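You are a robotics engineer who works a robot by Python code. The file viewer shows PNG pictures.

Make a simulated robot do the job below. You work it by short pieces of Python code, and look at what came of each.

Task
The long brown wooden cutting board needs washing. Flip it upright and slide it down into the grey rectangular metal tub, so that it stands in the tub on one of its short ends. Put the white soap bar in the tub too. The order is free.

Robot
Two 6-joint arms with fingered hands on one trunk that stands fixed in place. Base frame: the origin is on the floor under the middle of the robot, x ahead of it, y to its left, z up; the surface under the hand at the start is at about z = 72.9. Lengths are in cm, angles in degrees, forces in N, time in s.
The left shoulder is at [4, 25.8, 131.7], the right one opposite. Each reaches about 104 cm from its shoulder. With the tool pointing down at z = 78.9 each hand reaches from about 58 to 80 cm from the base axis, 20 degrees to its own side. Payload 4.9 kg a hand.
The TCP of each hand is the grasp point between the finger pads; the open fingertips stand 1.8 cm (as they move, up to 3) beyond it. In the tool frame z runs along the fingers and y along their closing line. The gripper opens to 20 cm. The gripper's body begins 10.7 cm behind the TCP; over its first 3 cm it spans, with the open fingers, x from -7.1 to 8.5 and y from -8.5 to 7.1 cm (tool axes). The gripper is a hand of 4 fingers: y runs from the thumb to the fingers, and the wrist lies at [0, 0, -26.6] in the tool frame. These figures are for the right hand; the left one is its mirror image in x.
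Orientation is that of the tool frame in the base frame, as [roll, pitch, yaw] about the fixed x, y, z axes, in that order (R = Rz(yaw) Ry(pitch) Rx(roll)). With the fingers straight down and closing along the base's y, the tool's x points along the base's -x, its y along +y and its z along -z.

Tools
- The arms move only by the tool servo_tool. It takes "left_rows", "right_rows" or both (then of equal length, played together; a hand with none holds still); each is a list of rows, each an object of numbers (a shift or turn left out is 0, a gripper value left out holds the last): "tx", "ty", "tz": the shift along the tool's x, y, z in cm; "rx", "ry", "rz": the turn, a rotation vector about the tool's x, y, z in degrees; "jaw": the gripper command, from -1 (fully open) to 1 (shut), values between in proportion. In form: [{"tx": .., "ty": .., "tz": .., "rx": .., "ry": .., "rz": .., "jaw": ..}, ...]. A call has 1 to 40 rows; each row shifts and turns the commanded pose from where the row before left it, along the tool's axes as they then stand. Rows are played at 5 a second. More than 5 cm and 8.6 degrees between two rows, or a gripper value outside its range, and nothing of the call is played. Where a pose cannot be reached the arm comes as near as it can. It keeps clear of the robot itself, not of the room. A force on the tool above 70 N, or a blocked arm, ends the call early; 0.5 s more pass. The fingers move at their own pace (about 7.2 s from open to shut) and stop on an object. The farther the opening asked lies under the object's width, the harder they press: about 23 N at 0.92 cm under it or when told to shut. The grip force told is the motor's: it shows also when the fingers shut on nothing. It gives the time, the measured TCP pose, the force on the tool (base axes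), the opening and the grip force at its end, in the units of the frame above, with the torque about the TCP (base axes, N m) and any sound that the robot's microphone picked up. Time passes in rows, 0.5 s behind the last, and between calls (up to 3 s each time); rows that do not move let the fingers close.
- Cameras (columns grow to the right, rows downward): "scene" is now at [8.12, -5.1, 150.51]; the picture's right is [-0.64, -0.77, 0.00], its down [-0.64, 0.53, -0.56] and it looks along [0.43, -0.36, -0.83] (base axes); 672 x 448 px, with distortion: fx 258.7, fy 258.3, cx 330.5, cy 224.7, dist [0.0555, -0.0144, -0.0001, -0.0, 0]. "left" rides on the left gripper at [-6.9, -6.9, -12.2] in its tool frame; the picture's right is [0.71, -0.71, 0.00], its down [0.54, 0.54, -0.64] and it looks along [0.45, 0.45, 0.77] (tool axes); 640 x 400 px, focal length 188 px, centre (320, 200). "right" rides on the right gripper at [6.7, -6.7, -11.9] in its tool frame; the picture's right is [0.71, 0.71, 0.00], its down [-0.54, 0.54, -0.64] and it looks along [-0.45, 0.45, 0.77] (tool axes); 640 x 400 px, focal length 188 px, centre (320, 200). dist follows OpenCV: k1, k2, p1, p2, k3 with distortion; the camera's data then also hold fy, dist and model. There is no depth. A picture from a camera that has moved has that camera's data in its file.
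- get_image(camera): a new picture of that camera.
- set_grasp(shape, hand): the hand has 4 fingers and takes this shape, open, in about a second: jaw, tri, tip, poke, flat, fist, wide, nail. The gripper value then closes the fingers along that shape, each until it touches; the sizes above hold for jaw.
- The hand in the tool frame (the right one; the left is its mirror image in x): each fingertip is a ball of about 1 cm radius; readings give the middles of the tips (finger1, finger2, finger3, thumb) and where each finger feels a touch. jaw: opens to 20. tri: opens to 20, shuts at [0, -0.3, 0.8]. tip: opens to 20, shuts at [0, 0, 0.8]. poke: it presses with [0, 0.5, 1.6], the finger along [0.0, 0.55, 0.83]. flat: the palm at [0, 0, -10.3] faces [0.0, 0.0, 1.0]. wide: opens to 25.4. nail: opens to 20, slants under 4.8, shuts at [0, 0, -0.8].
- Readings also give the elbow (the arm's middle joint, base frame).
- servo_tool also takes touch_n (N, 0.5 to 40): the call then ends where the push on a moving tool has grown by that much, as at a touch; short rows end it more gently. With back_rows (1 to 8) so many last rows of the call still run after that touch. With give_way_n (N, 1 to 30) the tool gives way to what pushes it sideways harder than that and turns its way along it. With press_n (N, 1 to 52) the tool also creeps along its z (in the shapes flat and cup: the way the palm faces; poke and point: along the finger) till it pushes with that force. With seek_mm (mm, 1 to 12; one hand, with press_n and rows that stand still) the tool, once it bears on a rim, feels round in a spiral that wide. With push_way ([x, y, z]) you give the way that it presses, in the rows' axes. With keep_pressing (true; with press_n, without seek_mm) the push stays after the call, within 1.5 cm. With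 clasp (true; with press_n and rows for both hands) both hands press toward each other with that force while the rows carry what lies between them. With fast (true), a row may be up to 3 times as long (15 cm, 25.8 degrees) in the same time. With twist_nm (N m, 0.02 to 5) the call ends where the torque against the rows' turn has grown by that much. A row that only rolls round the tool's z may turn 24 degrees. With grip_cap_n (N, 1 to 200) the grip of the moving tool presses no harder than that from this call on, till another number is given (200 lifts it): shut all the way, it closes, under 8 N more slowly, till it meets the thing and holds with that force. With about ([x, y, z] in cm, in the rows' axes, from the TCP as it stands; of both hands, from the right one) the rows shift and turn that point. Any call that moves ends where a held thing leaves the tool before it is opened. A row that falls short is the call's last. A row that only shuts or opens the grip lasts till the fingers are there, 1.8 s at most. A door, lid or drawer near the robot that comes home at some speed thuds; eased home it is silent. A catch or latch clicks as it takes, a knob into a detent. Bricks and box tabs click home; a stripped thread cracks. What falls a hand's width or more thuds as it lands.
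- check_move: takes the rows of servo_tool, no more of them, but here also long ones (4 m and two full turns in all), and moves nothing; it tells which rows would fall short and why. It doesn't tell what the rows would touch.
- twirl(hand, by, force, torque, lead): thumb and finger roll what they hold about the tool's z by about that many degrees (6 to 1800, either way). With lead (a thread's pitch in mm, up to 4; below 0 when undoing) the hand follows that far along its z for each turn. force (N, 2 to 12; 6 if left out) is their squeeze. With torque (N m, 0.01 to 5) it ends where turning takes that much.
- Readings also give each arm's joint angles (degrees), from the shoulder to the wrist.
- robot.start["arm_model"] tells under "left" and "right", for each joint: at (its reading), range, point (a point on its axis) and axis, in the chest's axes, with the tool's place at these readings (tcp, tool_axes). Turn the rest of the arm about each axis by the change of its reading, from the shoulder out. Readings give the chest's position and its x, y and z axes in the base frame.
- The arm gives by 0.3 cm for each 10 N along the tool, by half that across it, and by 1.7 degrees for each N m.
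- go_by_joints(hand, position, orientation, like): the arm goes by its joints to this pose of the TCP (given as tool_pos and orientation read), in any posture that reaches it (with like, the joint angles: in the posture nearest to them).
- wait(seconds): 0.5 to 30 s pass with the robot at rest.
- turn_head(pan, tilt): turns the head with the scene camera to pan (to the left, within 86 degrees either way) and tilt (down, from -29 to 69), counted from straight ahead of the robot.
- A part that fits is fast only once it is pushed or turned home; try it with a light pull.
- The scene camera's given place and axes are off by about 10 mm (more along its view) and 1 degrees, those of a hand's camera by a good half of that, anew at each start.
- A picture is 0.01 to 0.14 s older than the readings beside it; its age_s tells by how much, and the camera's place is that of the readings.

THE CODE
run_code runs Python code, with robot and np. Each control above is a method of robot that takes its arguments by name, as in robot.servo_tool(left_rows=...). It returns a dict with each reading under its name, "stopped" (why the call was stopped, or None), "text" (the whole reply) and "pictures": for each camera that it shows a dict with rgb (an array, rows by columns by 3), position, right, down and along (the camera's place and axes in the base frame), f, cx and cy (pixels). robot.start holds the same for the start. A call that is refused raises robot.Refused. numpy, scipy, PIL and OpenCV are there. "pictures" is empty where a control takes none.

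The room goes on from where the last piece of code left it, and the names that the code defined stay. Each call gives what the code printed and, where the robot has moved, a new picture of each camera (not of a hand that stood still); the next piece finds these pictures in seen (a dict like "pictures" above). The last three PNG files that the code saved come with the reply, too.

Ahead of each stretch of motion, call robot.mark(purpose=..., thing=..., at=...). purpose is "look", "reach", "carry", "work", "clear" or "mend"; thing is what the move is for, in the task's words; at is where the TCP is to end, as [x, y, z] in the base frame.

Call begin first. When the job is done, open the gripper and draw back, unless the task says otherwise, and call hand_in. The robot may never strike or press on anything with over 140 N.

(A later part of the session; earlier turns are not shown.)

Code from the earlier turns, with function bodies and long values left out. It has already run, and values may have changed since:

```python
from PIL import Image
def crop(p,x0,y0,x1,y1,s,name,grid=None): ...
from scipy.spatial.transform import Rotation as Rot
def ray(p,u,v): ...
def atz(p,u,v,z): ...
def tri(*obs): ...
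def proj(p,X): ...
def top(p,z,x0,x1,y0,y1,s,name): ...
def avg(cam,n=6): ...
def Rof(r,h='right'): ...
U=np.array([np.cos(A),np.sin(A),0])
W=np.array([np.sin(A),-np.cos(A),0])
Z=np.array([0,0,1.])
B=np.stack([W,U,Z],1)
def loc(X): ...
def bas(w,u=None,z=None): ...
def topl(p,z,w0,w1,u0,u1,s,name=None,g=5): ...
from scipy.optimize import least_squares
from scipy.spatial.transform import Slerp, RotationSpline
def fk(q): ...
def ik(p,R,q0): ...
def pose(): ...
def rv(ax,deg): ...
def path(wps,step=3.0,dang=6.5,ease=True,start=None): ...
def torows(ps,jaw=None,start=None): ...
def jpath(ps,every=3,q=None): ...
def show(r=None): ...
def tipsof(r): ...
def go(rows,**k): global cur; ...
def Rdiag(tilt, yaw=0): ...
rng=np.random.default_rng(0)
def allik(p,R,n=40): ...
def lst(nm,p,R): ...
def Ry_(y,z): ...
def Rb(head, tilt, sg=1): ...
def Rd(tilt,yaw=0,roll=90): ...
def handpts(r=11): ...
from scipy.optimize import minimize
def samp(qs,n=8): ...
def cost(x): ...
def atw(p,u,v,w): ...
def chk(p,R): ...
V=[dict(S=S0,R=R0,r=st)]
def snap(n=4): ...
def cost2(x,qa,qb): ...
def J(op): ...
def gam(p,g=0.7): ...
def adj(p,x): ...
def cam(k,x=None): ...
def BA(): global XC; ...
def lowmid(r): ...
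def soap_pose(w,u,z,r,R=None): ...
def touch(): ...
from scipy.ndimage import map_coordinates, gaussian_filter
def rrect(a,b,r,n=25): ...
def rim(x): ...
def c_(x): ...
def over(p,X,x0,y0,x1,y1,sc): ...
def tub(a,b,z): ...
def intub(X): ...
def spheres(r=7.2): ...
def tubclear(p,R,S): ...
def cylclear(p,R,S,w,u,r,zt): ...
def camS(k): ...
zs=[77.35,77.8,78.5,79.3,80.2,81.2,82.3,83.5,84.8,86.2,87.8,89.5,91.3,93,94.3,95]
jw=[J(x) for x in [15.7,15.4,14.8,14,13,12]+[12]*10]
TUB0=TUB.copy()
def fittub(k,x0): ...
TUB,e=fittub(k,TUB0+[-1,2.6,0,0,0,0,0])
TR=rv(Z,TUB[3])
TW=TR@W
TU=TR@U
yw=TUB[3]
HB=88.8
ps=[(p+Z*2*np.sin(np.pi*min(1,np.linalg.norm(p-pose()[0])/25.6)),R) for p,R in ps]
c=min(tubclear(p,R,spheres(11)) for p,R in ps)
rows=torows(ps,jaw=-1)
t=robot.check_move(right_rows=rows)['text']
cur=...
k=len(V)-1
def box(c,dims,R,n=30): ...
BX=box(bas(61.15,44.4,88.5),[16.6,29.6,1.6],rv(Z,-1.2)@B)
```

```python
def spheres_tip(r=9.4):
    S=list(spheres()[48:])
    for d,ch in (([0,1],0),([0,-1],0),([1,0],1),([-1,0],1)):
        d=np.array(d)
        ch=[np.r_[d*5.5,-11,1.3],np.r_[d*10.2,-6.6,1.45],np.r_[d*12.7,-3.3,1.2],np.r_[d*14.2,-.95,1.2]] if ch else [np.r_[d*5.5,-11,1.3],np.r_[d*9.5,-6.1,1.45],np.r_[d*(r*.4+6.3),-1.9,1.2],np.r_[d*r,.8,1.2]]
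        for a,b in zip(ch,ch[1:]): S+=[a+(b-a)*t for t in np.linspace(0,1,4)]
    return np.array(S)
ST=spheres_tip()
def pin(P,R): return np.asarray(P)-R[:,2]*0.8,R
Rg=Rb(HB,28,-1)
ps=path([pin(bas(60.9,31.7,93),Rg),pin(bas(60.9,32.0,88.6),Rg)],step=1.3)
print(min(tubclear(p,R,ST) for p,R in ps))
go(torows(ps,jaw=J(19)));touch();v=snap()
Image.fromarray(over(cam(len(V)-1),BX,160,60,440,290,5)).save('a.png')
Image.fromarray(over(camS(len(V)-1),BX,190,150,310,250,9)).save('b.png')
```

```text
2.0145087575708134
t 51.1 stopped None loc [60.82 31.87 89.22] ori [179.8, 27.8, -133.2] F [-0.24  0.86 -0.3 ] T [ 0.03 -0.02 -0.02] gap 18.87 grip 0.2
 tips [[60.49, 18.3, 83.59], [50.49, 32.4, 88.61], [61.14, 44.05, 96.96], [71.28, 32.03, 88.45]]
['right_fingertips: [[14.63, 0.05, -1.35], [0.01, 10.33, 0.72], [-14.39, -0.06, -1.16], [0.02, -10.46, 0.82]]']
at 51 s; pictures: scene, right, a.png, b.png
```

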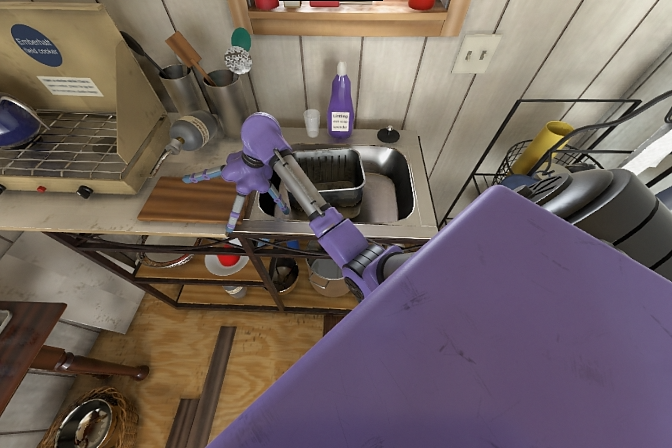

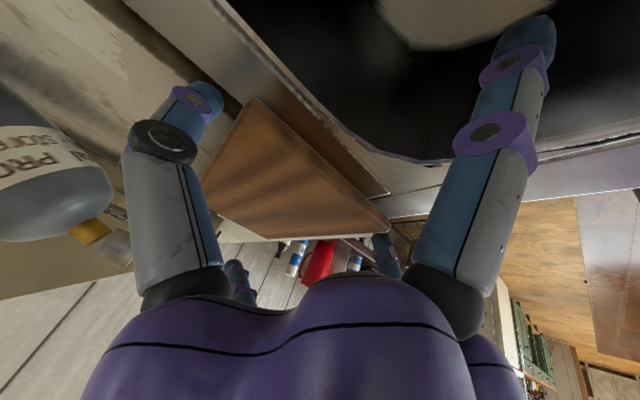

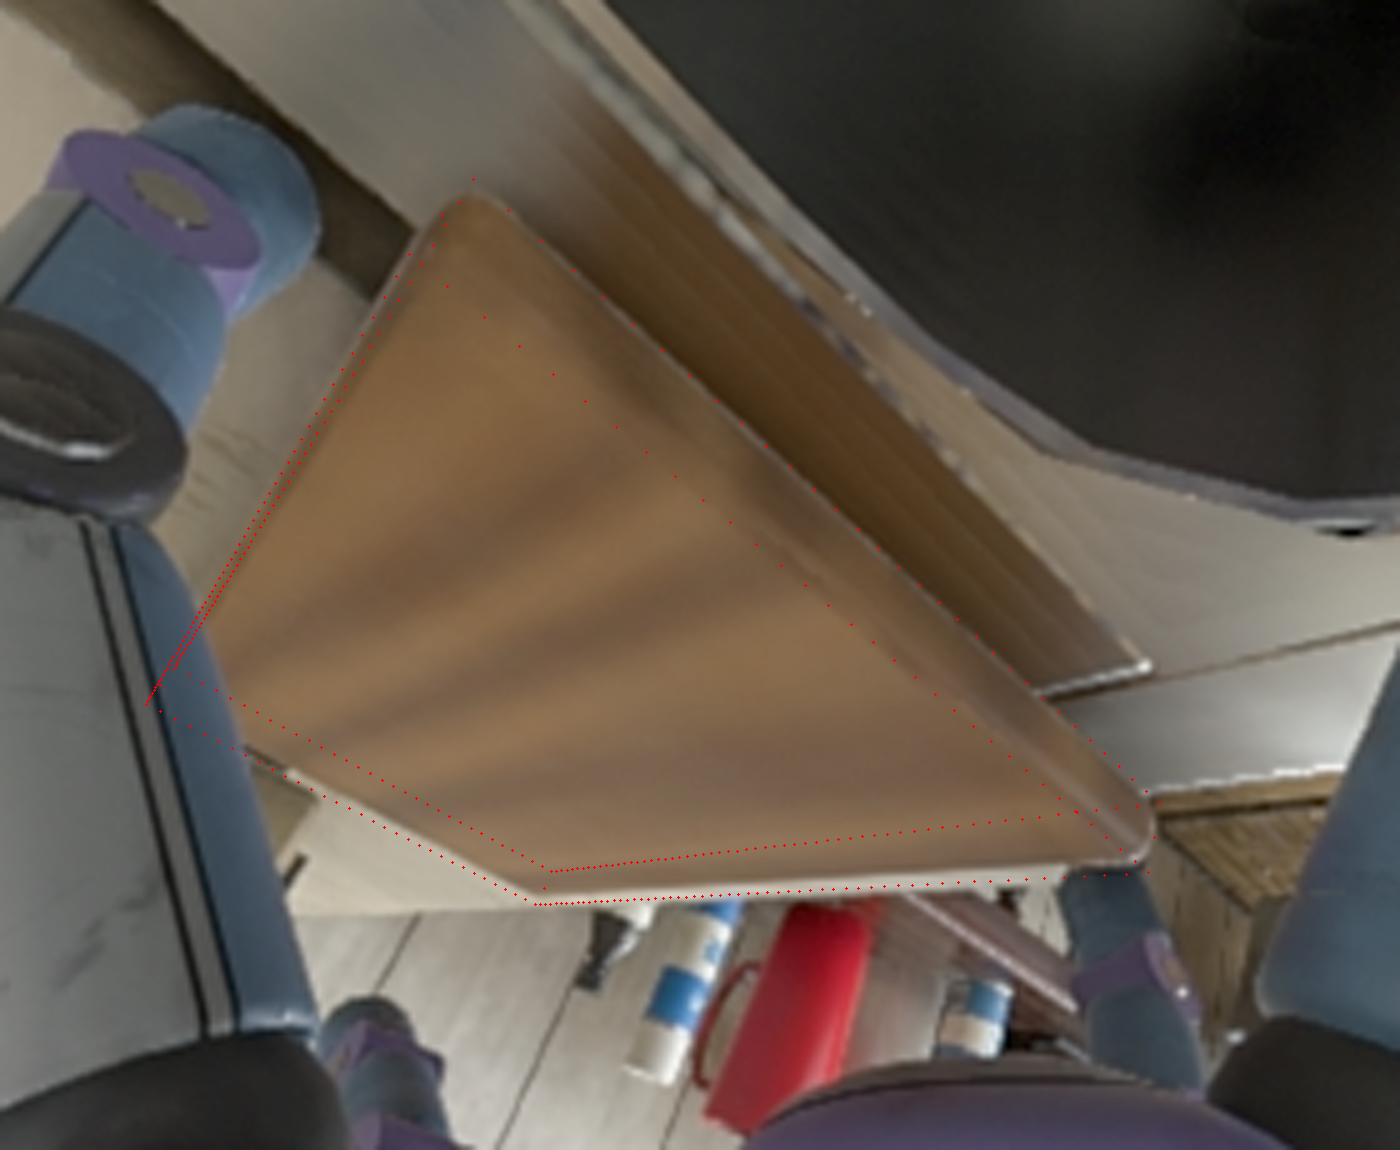

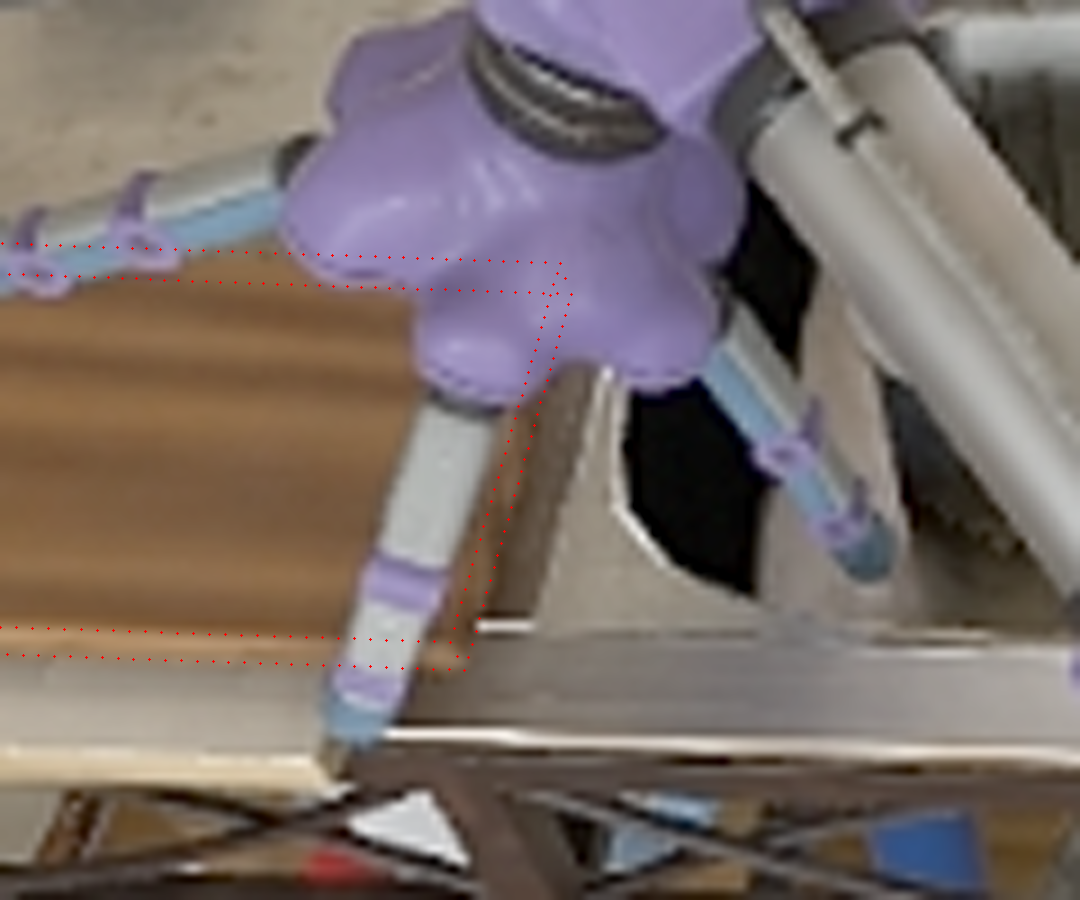

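```python
go([dict(jaw=J(15.2))]*7);touch()
def tp():
    return [None if (t is None or isinstance(t,str)) else loc(Rof(cur)@np.array(t,float)+cur['right_tool_pos']).round(2).tolist() for t in cur.get('right_touch',[])]
try: print(tp())
except Exception as e: print(e,cur.get('right_touch'))
v=snap()
Image.fromarray(over(cam(len(V)-1),BX,160,60,440,290,5)).save('a.png')
```

```text
t 53.2 stopped None loc [60.81 31.83 89.24] ori [179.9, 27.8, -133.0] F [ 0.06 -0.22  0.6 ] T [-0.1  -0.05  0.22] gap 16.83 grip 23.0
 tips [[60.69, 21.64, 83.29], [52.03, 32.34, 88.59], [60.98, 42.56, 94.37], [70.2, 32.11, 88.45]]
['right_fingertips: [[11.79, -0.06, 0.51], [-0.01, 8.79, 0.76], [-11.89, 0.02, 0.47], [-0.03, -9.38, 0.89]]', 'right_touch: [[11.49, 0.67, 0.78], [-0.06, 8.26, 0.81], -, [0.0, -8.79, 0.89]]']
[[59.97, 22.04, 83.19], [52.56, 32.4, 88.56], None, [69.61, 32.1, 88.44]]
at 53 s; pictures: scene, right, a.png
```

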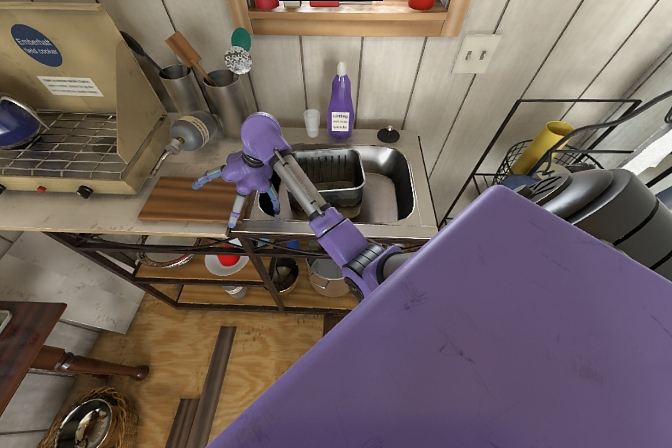

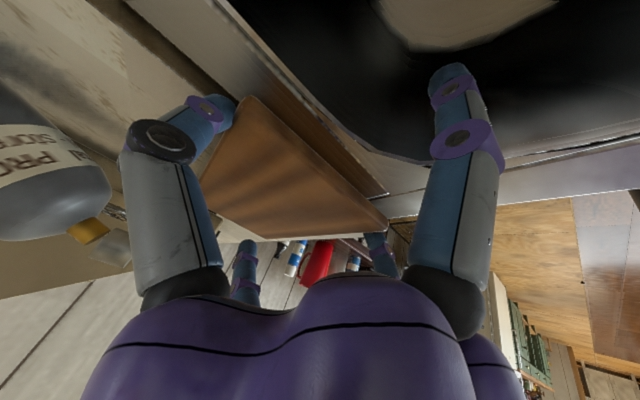

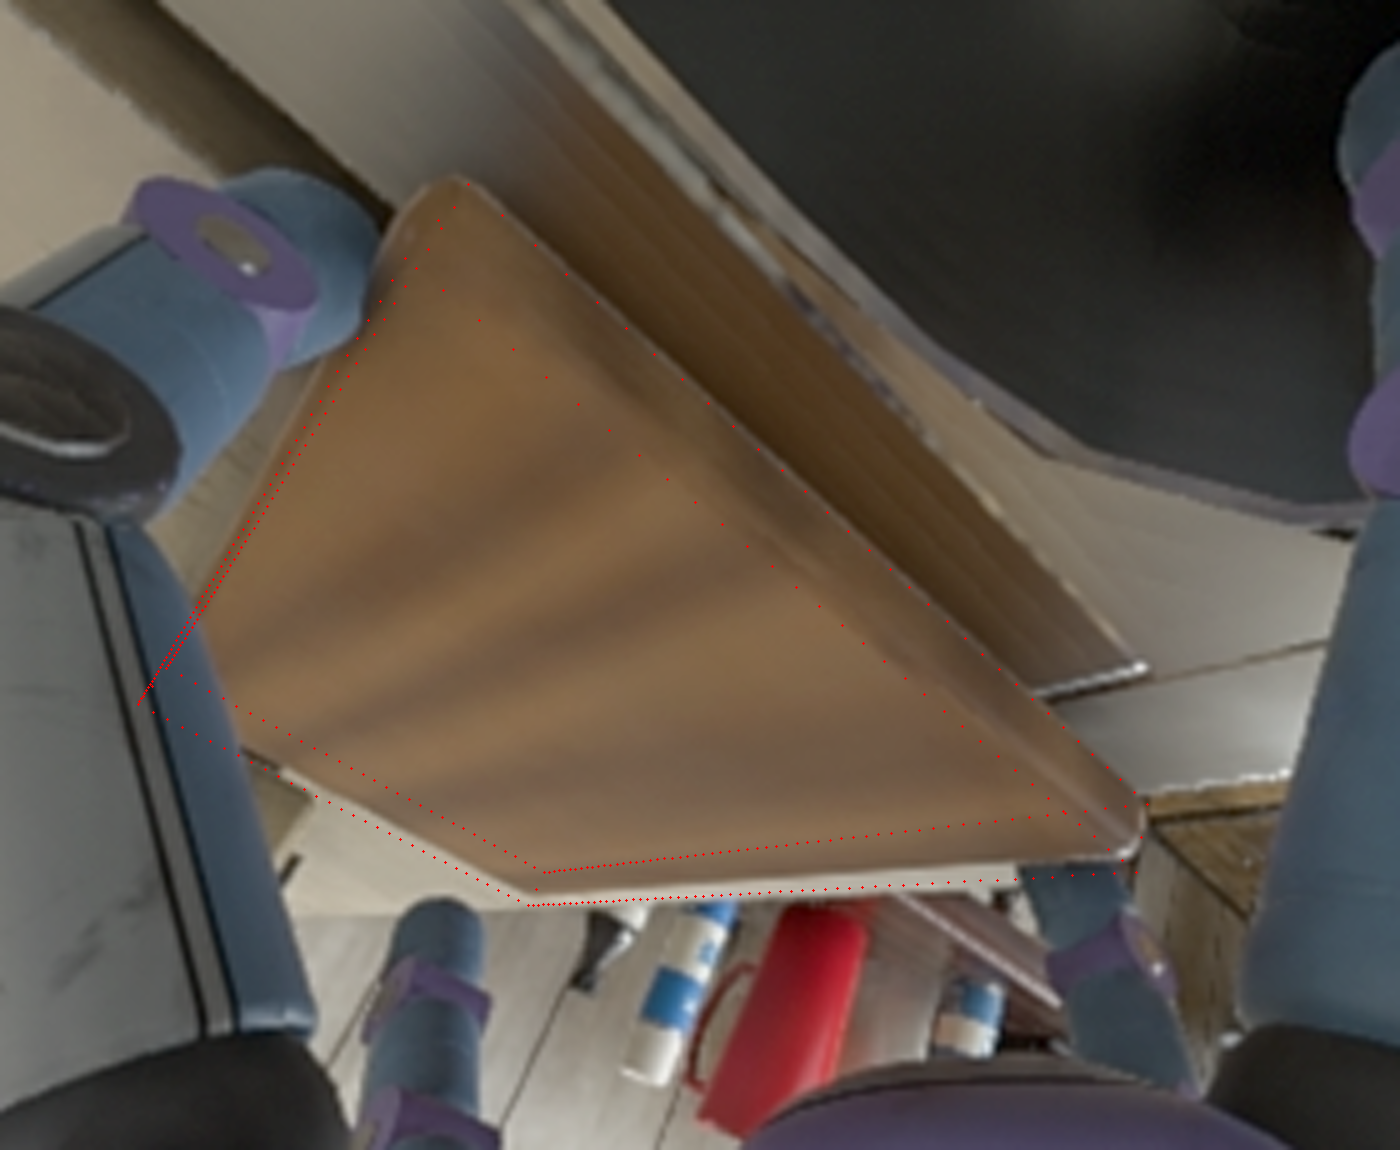

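```python
robot.mark(purpose='carry',thing='long brown wooden cutting board',at=[float(x) for x in tub(9,0,101)])
p,R=pose();P0=p+R[:,2]*0.8;LB=27.0;HD=rv(Z,HB)@W
def lift(phi,k=0.55):
    f=np.radians(phi)
    return pin(P0+Z*LB*np.sin(f)+HD*k*LB*(1-np.cos(f)),Rb(HB,28+27*np.sin(f)**1.5,-1))
ps=[lift(f) for f in (1,3,6,9.5,13.5,17.5,21.5,25,27.5,29)]
go(torows(ps));touch();print(tp());v=snap()
def board(Pp,phi,head):
    # Pp pinch middle, phi angle of the board below level, pointing along head
    h=rv(Z,head)@W;f=np.radians(phi);d=h*np.cos(f)-Z*np.sin(f);s=np.cross(h,Z)
    return box(Pp+d*(LB-14.8),[16.6,29.6,1.6],np.stack([s,d,np.cross(s,d)],1))
def pmid(): t=tipsof(cur);return (t[1]+t[3])/2
k=len(V)-1
Image.fromarray(over(cam(k),board(pmid(),29,HB),160,40,460,290,4)).save('a.png')
Image.fromarray(over(camS(k),board(pmid(),29,HB),120,100,310,250,6)).save('b.png')
```

```text
t 55.5 stopped None loc [ 60.94  33.37 102.3 ] ori [-179.7, 37.0, -133.5] F [-0.59 -0.54 -3.3 ] T [-0.07  0.15  0.  ] gap 16.83 grip 22.5
 tips [[60.63, 24.49, 94.87], [52.17, 34.09, 101.66], [61.23, 43.17, 108.93], [70.35, 33.59, 101.68]]
['right_fingertips: [[11.57, 0.08, 0.59], [-0.01, 8.79, 0.76], [-11.82, -0.03, 0.6], [0.0, -9.39, 0.83]]', 'right_touch: [-, [-0.02, 8.18, 0.71], -, [0.06, -8.68, 0.89]]']
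[None, [52.78, 34.05, 101.71], None, [69.64, 33.6, 101.59]]
at 56 s; pictures: scene, right, a.png, b.png
```

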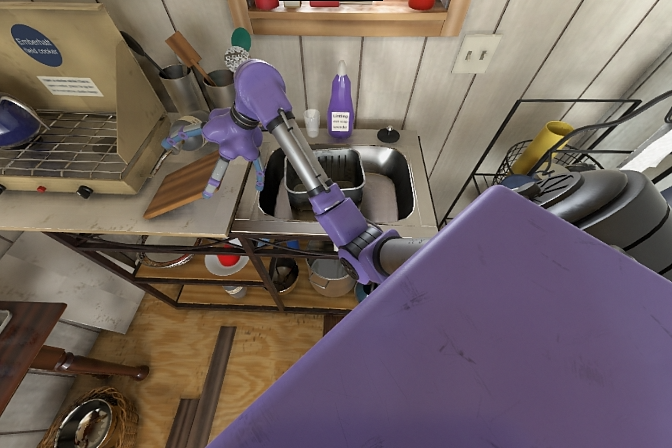

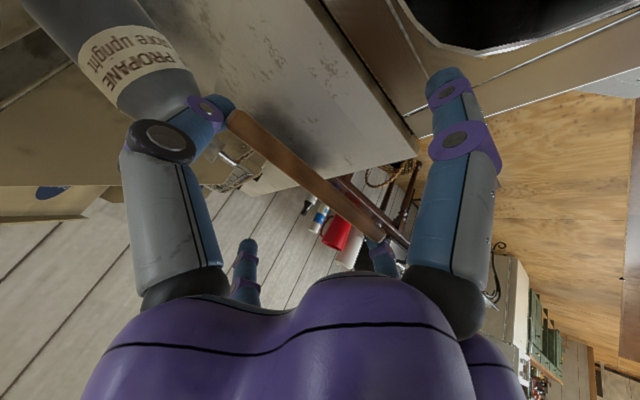

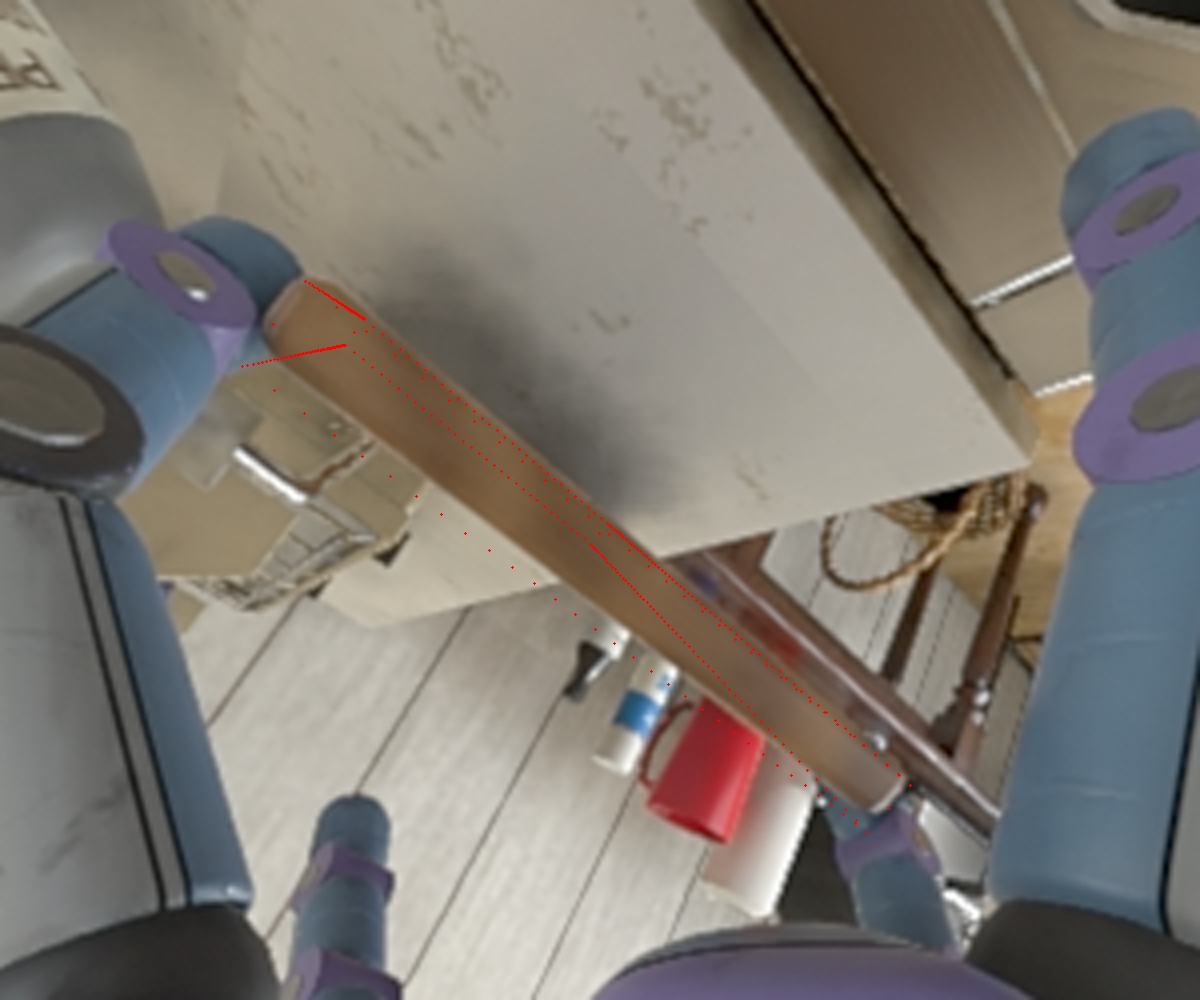

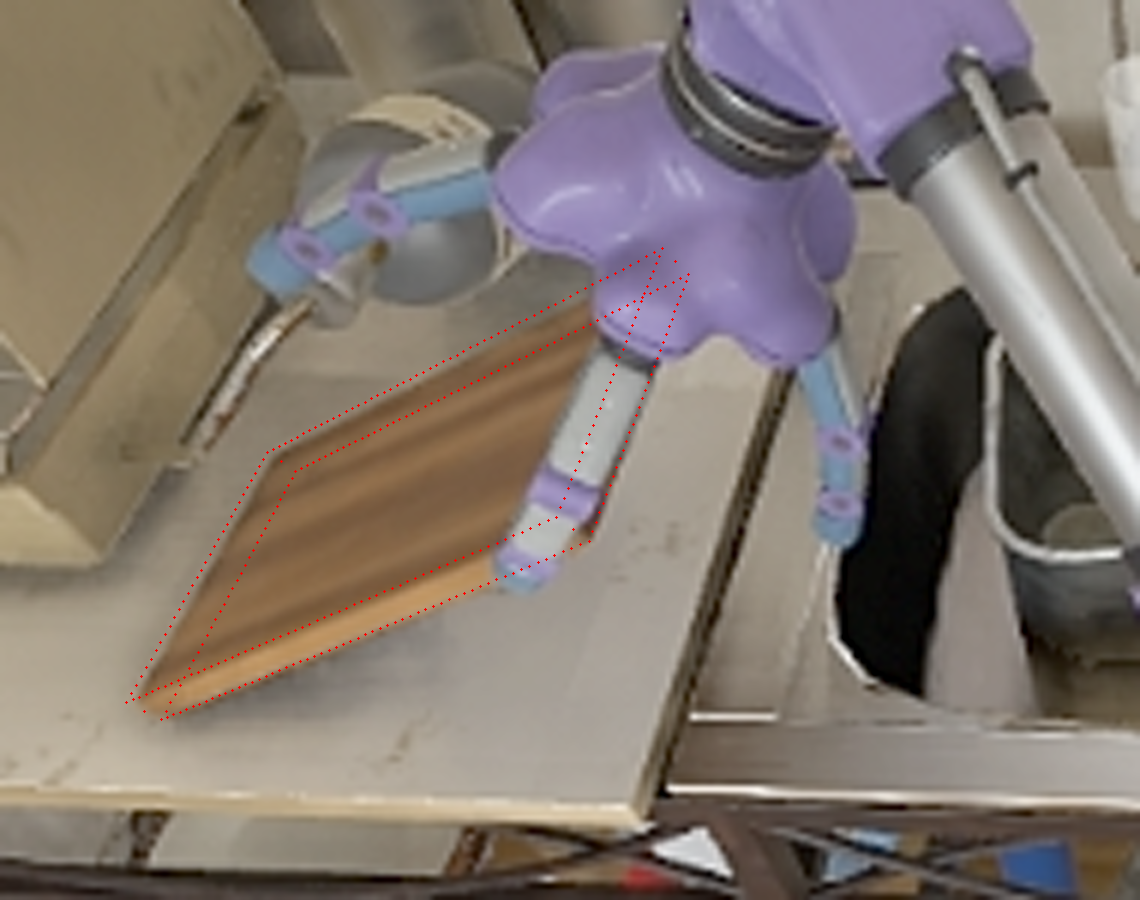

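```python
def bframe(k,phi,head):
    t=tipsof(V[k]['r']);Pp=(t[1]+t[3])/2
    h=rv(Z,head)@W;f=np.radians(phi);d=h*np.cos(f)-Z*np.sin(f);s=np.cross(h,Z)
    return Pp,np.stack([s,d,np.cross(s,d)],1)
def onb(k,phi,head,uv,ax,val):
    Pp,M=bframe(k,phi,head);o,d=ray(cam(k),*uv);o=(o-Pp)@M;d=d@M;return o+d*(val-o[ax])/d[ax]
for q in [(270,348),(560,578),(860,805),(375,320),(640,540),(900,772)]: print(onb(k,29,HB,(q[0]/4+159.5,q[1]/4+39.5),1,-2.4))
print('before')
for q in [(480,185),(800,468),(1120,775)]: print('bottom',onb(k-1,0,HB,(q[0]/5+159.5,q[1]/5+59.5),1,-2.5))
for q in [(560,888),(1020,865)]: print('top',onb(k-1,0,HB,(q[0]/5+159.5,q[1]/5+59.5),0,-8.2))
```

```text
[ 8.18 -2.4   0.34]
[ 2.2  -2.4   0.44]
[-7.68 -2.4   0.4 ]
[ 7.27 -2.4  -1.02]
[ 1.44 -2.4  -1.09]
[-7.94 -2.4  -0.88]
before
bottom [ 7.99 -2.5  -1.07]
bottom [ 2.05 -2.5  -1.25]
bottom [-7.6  -2.5  -1.02]
top [-8.2  23.81  0.22]
top [-8.2   0.12  0.61]
at 56 s; pictures: none, as the robot has not moved
```

```python
phis=[30.5,33,37,42,47,52,57,62,67,72,76.5,80.5,84,87,89]
ps=[lift(f) for f in phis]
pe,Re=lift(90)
ps+=[(pe+Z*d,Re) for d in (0.3,1.0,2.0,2.8,3.3)]
rows=torows(ps);t=robot.check_move(right_rows=rows)['text'];print(t)
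if t.startswith('every'):
    go(rows);touch();print(tp(),cur['right_joint angles']);v=snap(2);k=len(V)-1
    Image.fromarray(over(cam(k),board(pmid(),90,HB),160,0,520,290,4)).save('a.png')
    Image.fromarray(over(camS(k),board(pmid(),90,HB),90,40,310,250,5)).save('b.png')
```

```text
every row is in reach
right fingertips at the last pose, as now bent (base frame): [[72.1, -10.8, 109.5], [70.3, 0.1, 119.0], [81.2, -1.1, 128.8], [83.8, -12.3, 118.9]]
t 59.9 stopped None loc [ 60.98  46.16 119.34] ori [-179.9, 55.2, -132.8] F [-0.28  0.16 -3.6 ] T [-0.07  0.    0.01] gap 16.82 grip 23.0
 tips [[60.9, 40.06, 109.53], [52.2, 46.92, 118.91], [61.15, 53.21, 128.37], [70.38, 46.69, 118.88]]
['right_fingertips: [[11.54, -0.01, 0.59], [-0.01, 8.79, 0.76], [-11.44, -0.07, 0.64], [0.0, -9.39, 0.83]]', 'right_touch: [-, [0.04, 8.17, 0.77], -, [0.0, -8.78, 0.94]]']
[None, [52.82, 46.89, 118.86], None, [69.77, 46.79, 118.81]] [44.1, -5.1, 0.0, 93.7, 69.3, -113.6, -82.5]
at 60 s; pictures: scene, right, a.png, b.png
```

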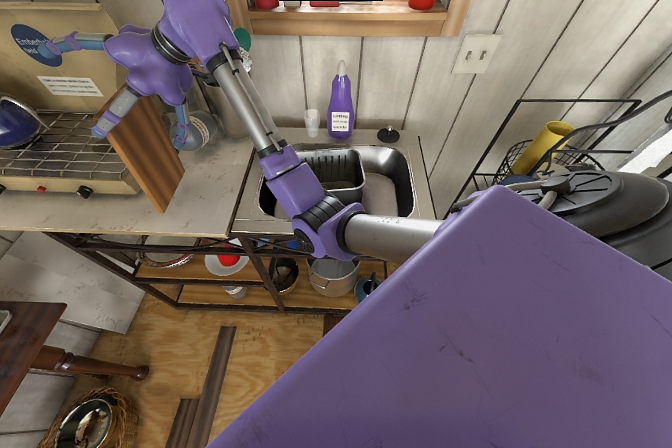

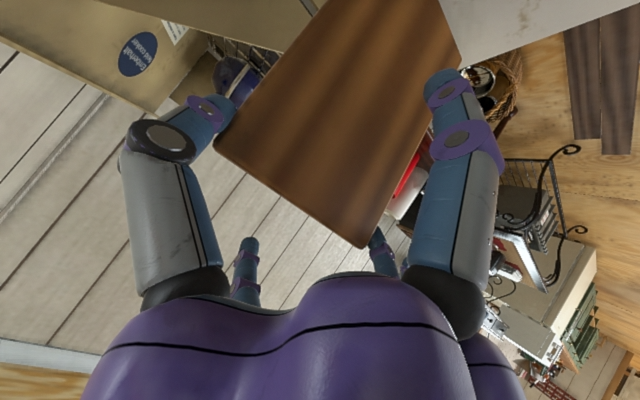

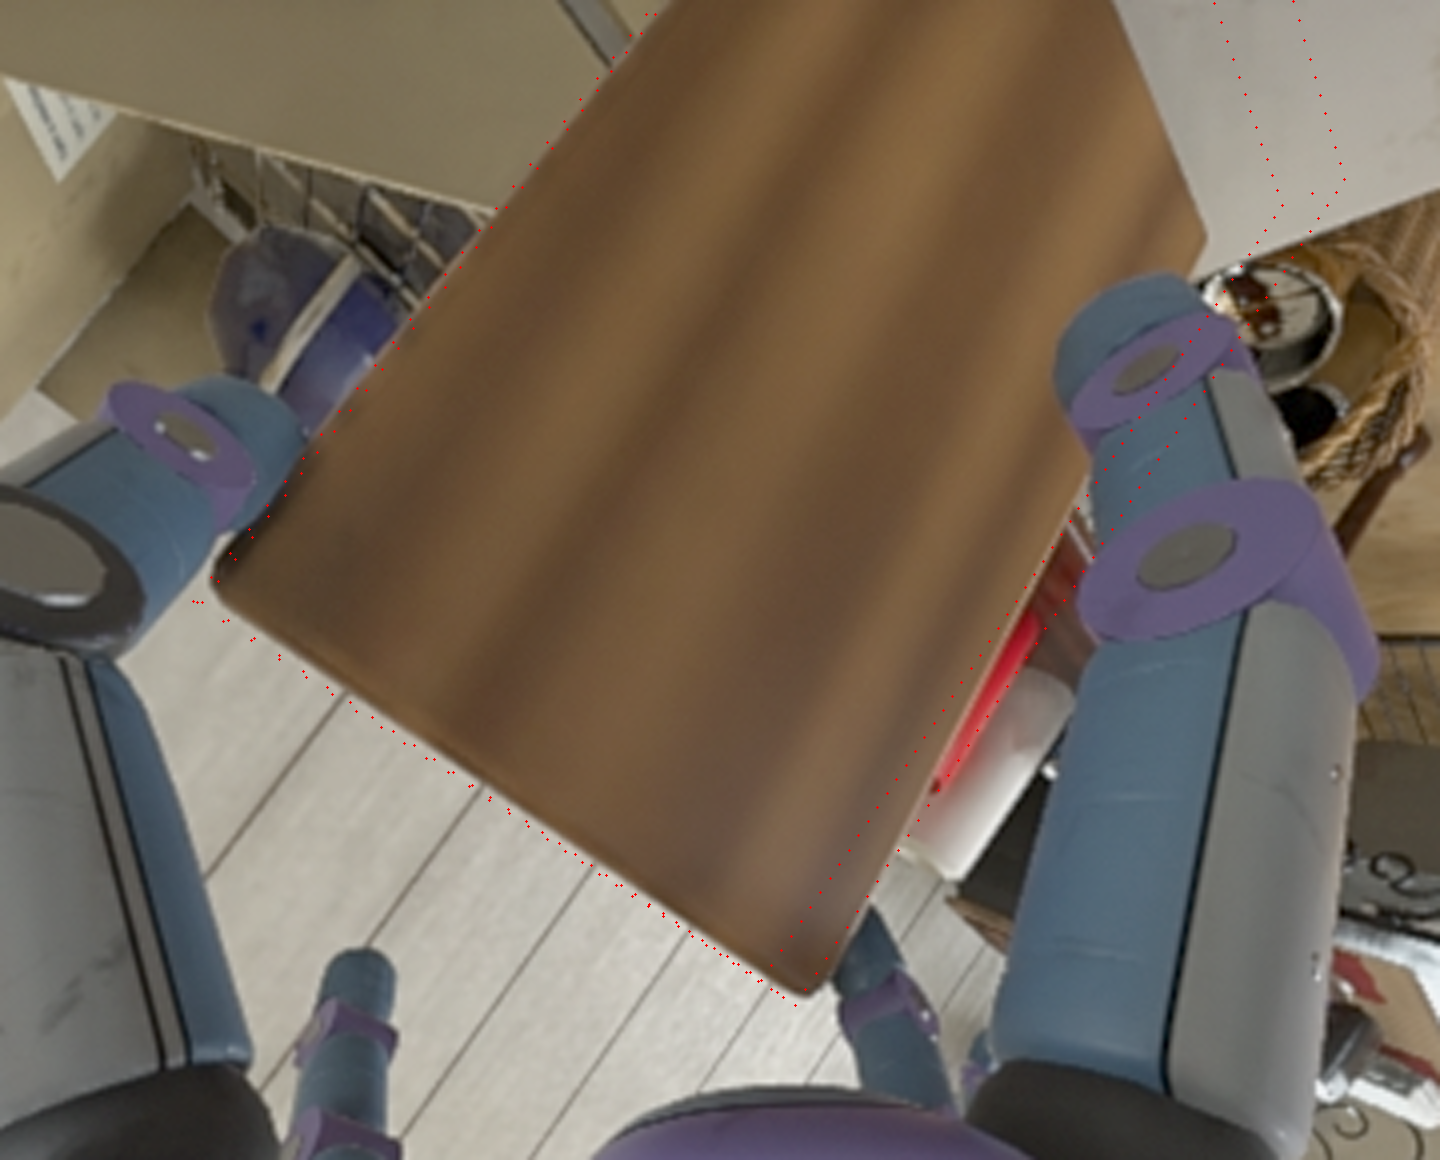

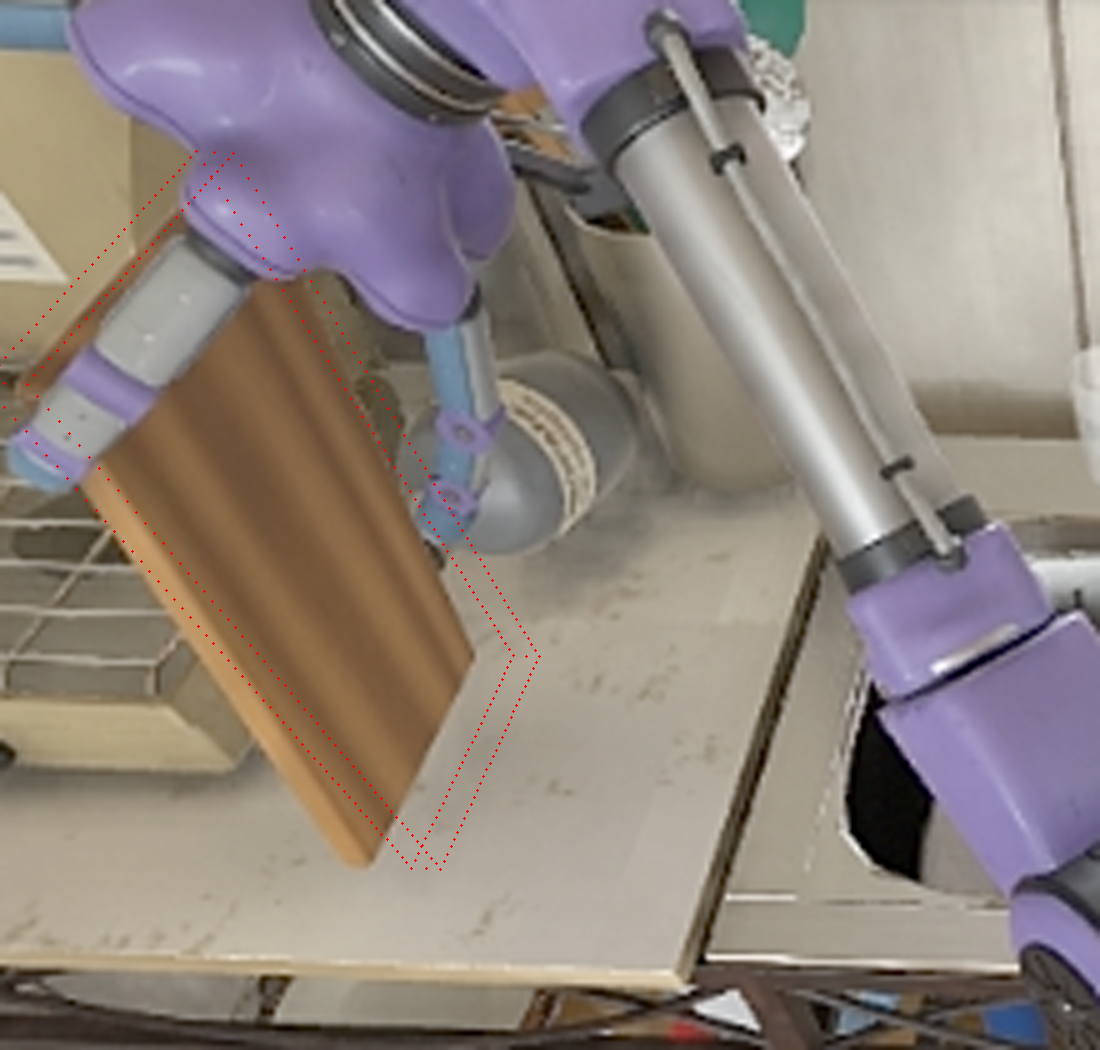

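```python
def fitphi(k,head,obs):
    def f(x):
        Pp,M=bframe(k,x[0],head)
        return np.concatenate([proj(c,Pp+M@[s*8.25,x[1],-0.9])[0]-uv for c,s,uv in obs])
    s=least_squares(f,[85,27]);return s.x,s.fun
print(fitphi(k,HB,[(camS(k),-1,(163.9,212.7)),(camS(k),1,(184.5,170.9)),(cam(k),-1,(462,60))]))
p,R=pose();Pa=p+R[:,2]*.8;Pb=tub(1.8,0.8,118.7)
w=np.r_[.15,.35,.6,.85,np.ones(16),.85,.6,.35,.15];ts=np.cumsum(w)/w.sum()
ps=[pin(Pa+(Pb-Pa)*t,Rb(HB+(yw-HB)*t,55,-1)) for t in ts]
qe=jpath(ps,3)
down=[pin(tub(a,0.6,z),Rb(yw,tl,-1)) for a,z,tl in [(3.5,114,52),(5.5,108,48),(5.8,101,48),(10,100.5,44)]]
jpath(down,1,qe)
rows=torows(ps);t=robot.check_move(right_rows=torows(ps+down))['text'];print(t)
```

```text
(array([81.99, 26.89]), array([ 0.03, -0.52,  0.62, -0.94, -0.57, -0.81]))
0 [ 61.08  45.86 119.34] [  44.   -5.    0.   95.   69. -114.  -82.] 0.0 elbow [ 39.   5. 107.]
3 [ 62.3   42.3  119.32] [  40.   -3.    0.  102.   65. -115.  -75.] 0.0 elbow [ 38.   3. 105.]
6 [ 64.36  36.38 119.3 ] [  35.   -0.    0.  112.   59. -116.  -66.] 0.0 elbow [ 38.  -0. 103.]
9 [ 66.42  30.49 119.27] [  31.    3.    0.  119.   54. -118.  -56.] 0.0 elbow [ 38.  -3. 102.]
12 [ 68.5   24.63 119.24] [  28.    7.    0.  125.   49. -121.  -45.] 0.0 elbow [ 39.  -6. 101.]
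15 [ 70.6   18.79 119.21] [  26.   12.    0.  128.   45. -124.  -34.] 0.0 elbow [ 40.  -9. 100.]
18 [ 72.73  12.96 119.19] [  25.   17.    0.  129.   43. -130.  -22.] 0.0 elbow [ 41. -13. 101.]
21 [ 74.5    8.21 119.16] [  25.   22.    0.  129.   43. -135.  -11.] 0.0 elbow [ 43. -15. 102.]
23 [ 74.86   7.24 119.16] [  25.   24.    0.  129.   44. -136.   -8.] 0.0 elbow [ 43. -16. 102.]
0 [ 76.59   7.22 114.49] [  21.   26.    0.  125.   43. -129.   -9.] 0.0 elbow [ 43. -19. 102.]
1 [ 78.62   7.42 108.54] [  18.   27.    0.  119.   41. -121.  -12.] 0.0 elbow [ 42. -20. 101.]
2 [ 78.92   7.45 101.54] [  11.   25.    0.  116.   31. -107.  -17.] 0.0 elbow [ 38. -22.  99.]
3 [ 83.14   7.88 101.08] [  18.   27.    0.  107.   36. -108.  -19.] 0.0 elbow [ 41. -20. 101.]
every row is in reach
right fingertips at the last pose, as now bent (base frame): [[60.8, -44.9, 92.6], [72.8, -42.8, 100.4], [74.2, -54.8, 108.5], [62.0, -57.6, 100.3]]
at 60 s; pictures: scene
```

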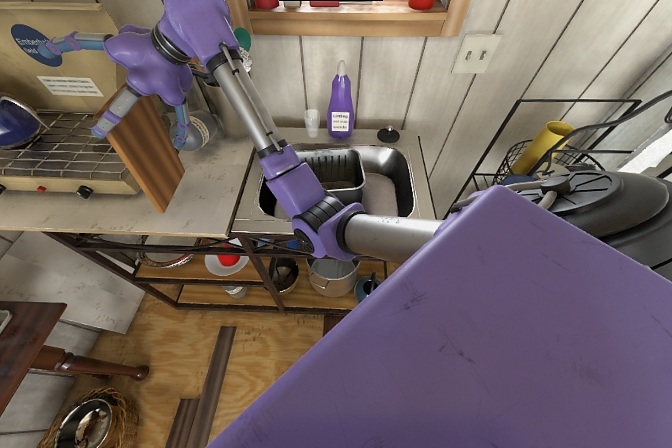

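```python
Pb=tub(2.9,0.6,118.6)
ps=[pin(Pa+(Pb-Pa)*t,Rb(HB+(yw-HB)*t,55-4*t,-1)) for t in ts]
rows=torows(ps);t=robot.check_move(right_rows=rows)['text'];print(t)
if t.startswith('every'):
    go(rows);touch();print(tp(),cur['right_joint angles']);v=snap(2);k=len(V)-1
    Image.fromarray(over(cam(k),np.r_[board(pmid(),86,yw),rim(TUB)],160,0,560,290,3)).save('a.png')
    Image.fromarray(over(camS(k),np.r_[board(pmid(),86,yw),rim(TUB)],230,20,430,240,5)).save('b.png')
```

```text
every row is in reach
right fingertips at the last pose, as now bent (base frame): [[55.9, -41.4, 109.7], [67.1, -38.7, 118.5], [67.7, -50.0, 127.5], [56.3, -53.5, 118.4]]
t 64.9 stopped None loc [ 75.88   7.26 119.1 ] ori [179.7, 50.8, 143.5] F [ 0.56 -0.03 -4.3 ] T [-0.01  0.    0.  ] gap 16.74 grip 23.2
 tips [[69.08, 6.6, 109.78], [75.63, 16.17, 118.63], [83.58, 7.93, 127.56], [77.53, -2.09, 118.47]]
['right_fingertips: [[11.54, -0.01, 0.59], [-0.02, 8.89, 0.81], [-11.44, -0.07, 0.64], [0.02, -9.47, 0.92]]', 'right_touch: [-, [0.0, 8.23, 0.85], -, [0.06, -8.7, 0.88]]']
[None, [75.72, 15.52, 118.59], None, [77.39, -1.33, 118.47]] [28.3, 25.5, 0.0, 124.8, 53.1, -142.5, -3.1]
at 65 s; pictures: scene, right, a.png, b.png
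```

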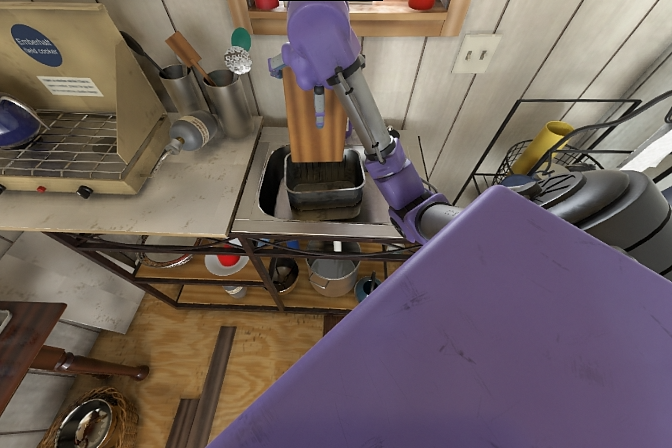

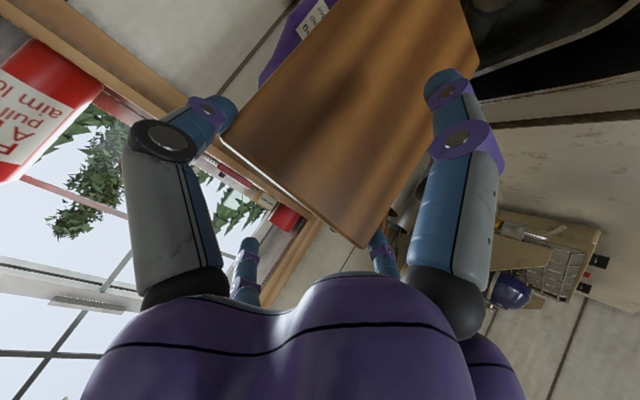

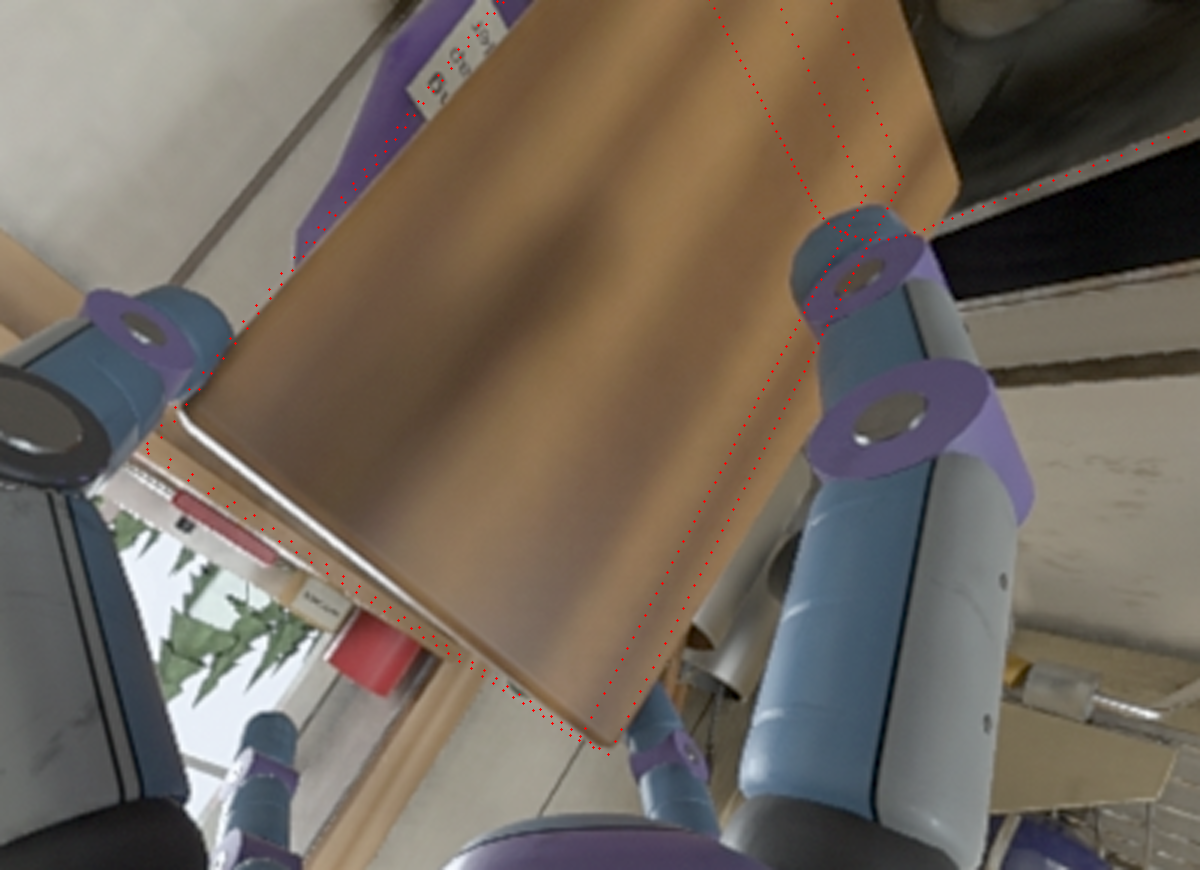

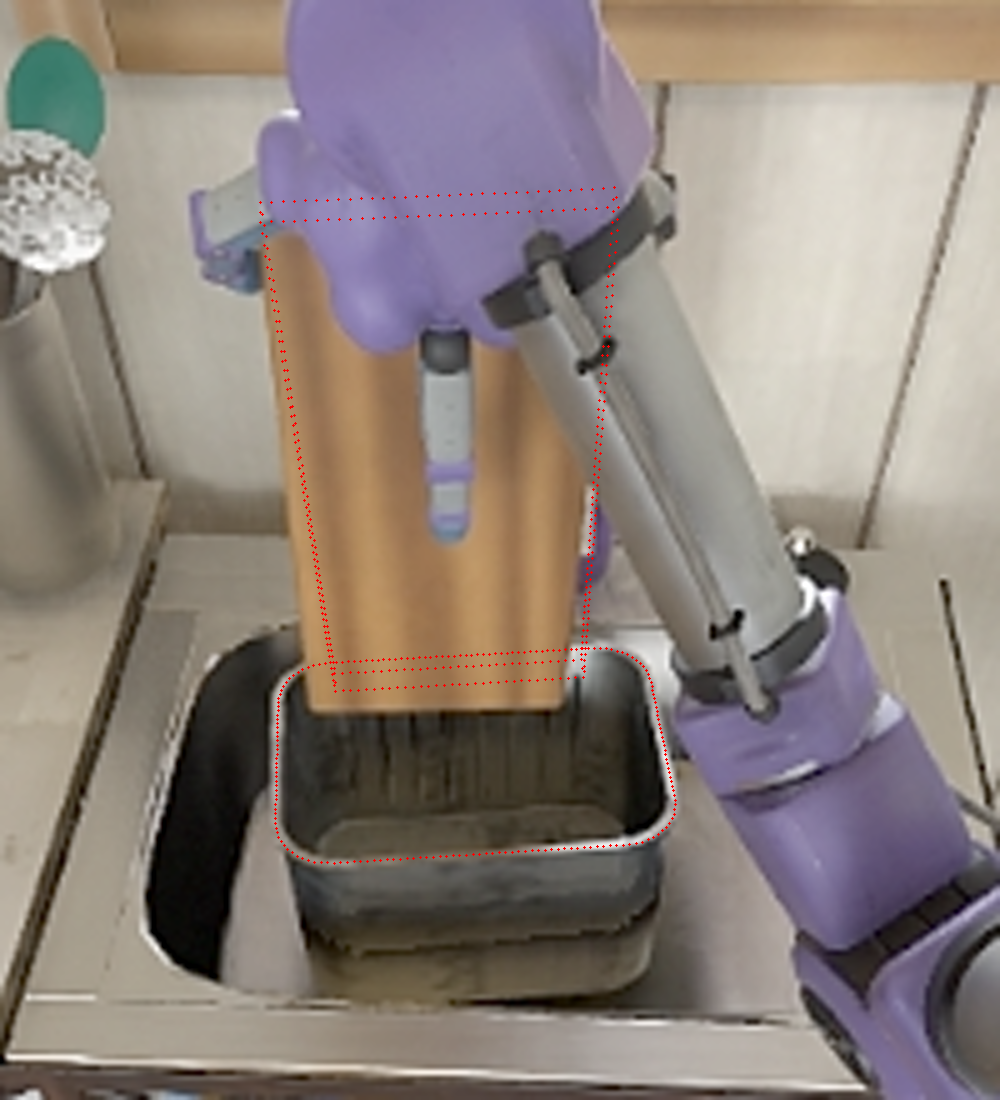

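```python
def fitboard(obs,c0,R0):
    def f(x):
        R=Rot.from_rotvec(x[3:]).as_matrix()@R0
        return np.concatenate([proj(c,x[:3]+R@q)[0]-uv for c,q,uv in obs])
    s=least_squares(f,np.r_[c0,0,0,0]);return s.x[:3],Rot.from_rotvec(s.x[3:]).as_matrix()@R0,s.fun
Pp,M=bframe(k,90,yw)
hw,hl,ht=8.25,14.7,.6
cb,Rbd,e=fitboard([(camS(k),[-hw,hl,-ht],(291.3,162.3)),(camS(k),[hw,hl,-ht],(342.5,161.3)),(cam(k),[-hw,hl,-ht],(480,62.8)),(cam(k),[hw,-hl,-ht],(219.3,134.5)),(cam(k),[-hw,-hl,-ht],(363.3,249.7))],Pp+M[:,1]*12.2,M)
print(e,intub(cb),'axes in tub',(Rbd.T@np.stack([TW,TU,Z],1)).round(3).tolist())
print('tips in board',(tipsof(cur)[[1,3]]-cb)@Rbd)
print('foot',intub(cb+Rbd@[-hw,hl,0]),intub(cb+Rbd@[hw,hl,0]))
```

```text
[ 0.38 -0.56 -0.93  0.06 -0.02 -0.4   0.11 -0.05 -0.17  0.26] [  2.48   1.25 105.81] axes in tub [[-0.007, -0.998, -0.057], [0.012, 0.057, -0.998], [1.0, -0.008, 0.011]]
tips in board [[ -9.08 -12.32   0.42]
 [  9.26 -13.21   0.6 ]]
foot [ 2.71 10.33 91.61] [ 2.59 -6.15 90.66]
at 65 s; pictures: none, as the robot has not moved
```

```python
p,R=pose();foot=cb+Rbd@[0,hl,0]
Rup=np.stack([-TU,-Z,TW],1)
def held(f,Rn): D=Rn@Rbd.T;return f+D@(p-foot),D@R
ps=path([held(tub(4.4,1.2,84),Slerp([0,1],Rot.from_matrix([Rbd,Rup]))(.6).as_matrix()),held(tub(5.8,0.6,74.6),Rup)],step=1.5,dang=2)
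go(torows(ps));touch()
if cur['stopped'] is None and cur['right_grasp_force']>10:
    p2,R2=pose()
    go(torows([(p2-Z*d,R2) for d in np.arange(.3,2.2,.3)]),touch_n=3);touch()
print(intub(pmid()));v=snap(1);k=len(V)-1
p2,R2=pose();D=R2@R.T;BXn=box(p2+D@(cb-p),[16.5,29.4,1.2],D@Rbd);print('foot',intub(p2+D@(foot-p)))
Image.fromarray(over(cam(k),np.r_[BXn,rim(TUB)],160,0,640,290,3)).save('a.png')
Image.fromarray(over(camS(k),np.r_[BXn,rim(TUB)],230,60,430,240,5)).save('b.png')
```

```text
t 68.1 stopped None loc [ 79.49   7.65 102.57] ori [-175.3, 50.0, 147.7] F [ 0.42 -0.16 -2.8 ] T [0.03 0.03 0.04] gap 16.74 grip 22.4
 tips [[72.63, 6.42, 93.35], [79.05, 16.5, 101.54], [87.23, 8.85, 110.93], [81.18, -1.71, 102.46]]
['right_fingertips: [[11.54, -0.01, 0.59], [0.11, 8.89, 0.75], [-11.44, -0.07, 0.64], [0.02, -9.47, 0.92]]', 'right_touch: [-, [0.05, 8.24, 0.76], -, [0.0, -8.68, 0.86]]']
t 69.6 stopped stopped in row 5 (right hand): the force on the tool changed by as much as was asked; the commanded pose now lies on the row's line, as far along as the tool got loc [ 79.27   7.76 101.76] ori [-175.4, 50.2, 147.7] F [-0.33  0.51 -3.1 ] T [ 0.08 -0.   -0.02] gap 16.72 grip 22.5
 tips [[72.45, 6.53, 92.52], [78.94, 16.53, 100.79], [86.99, 8.95, 110.14], [80.98, -1.61, 101.74]]
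['right_fingertips: [[11.54, -0.01, 0.59], [0.01, 8.8, 0.8], [-11.44, -0.07, 0.64], [-0.05, -9.48, 0.86]]', 'right_touch: [-, [-0.06, 8.18, 0.83], -, [-0.06, -8.75, 0.88]]']
[  6.24   0.5  101.26]
foot [ 5.82  0.71 73.76]
at 70 s; pictures: scene, right, a.png, b.png
```

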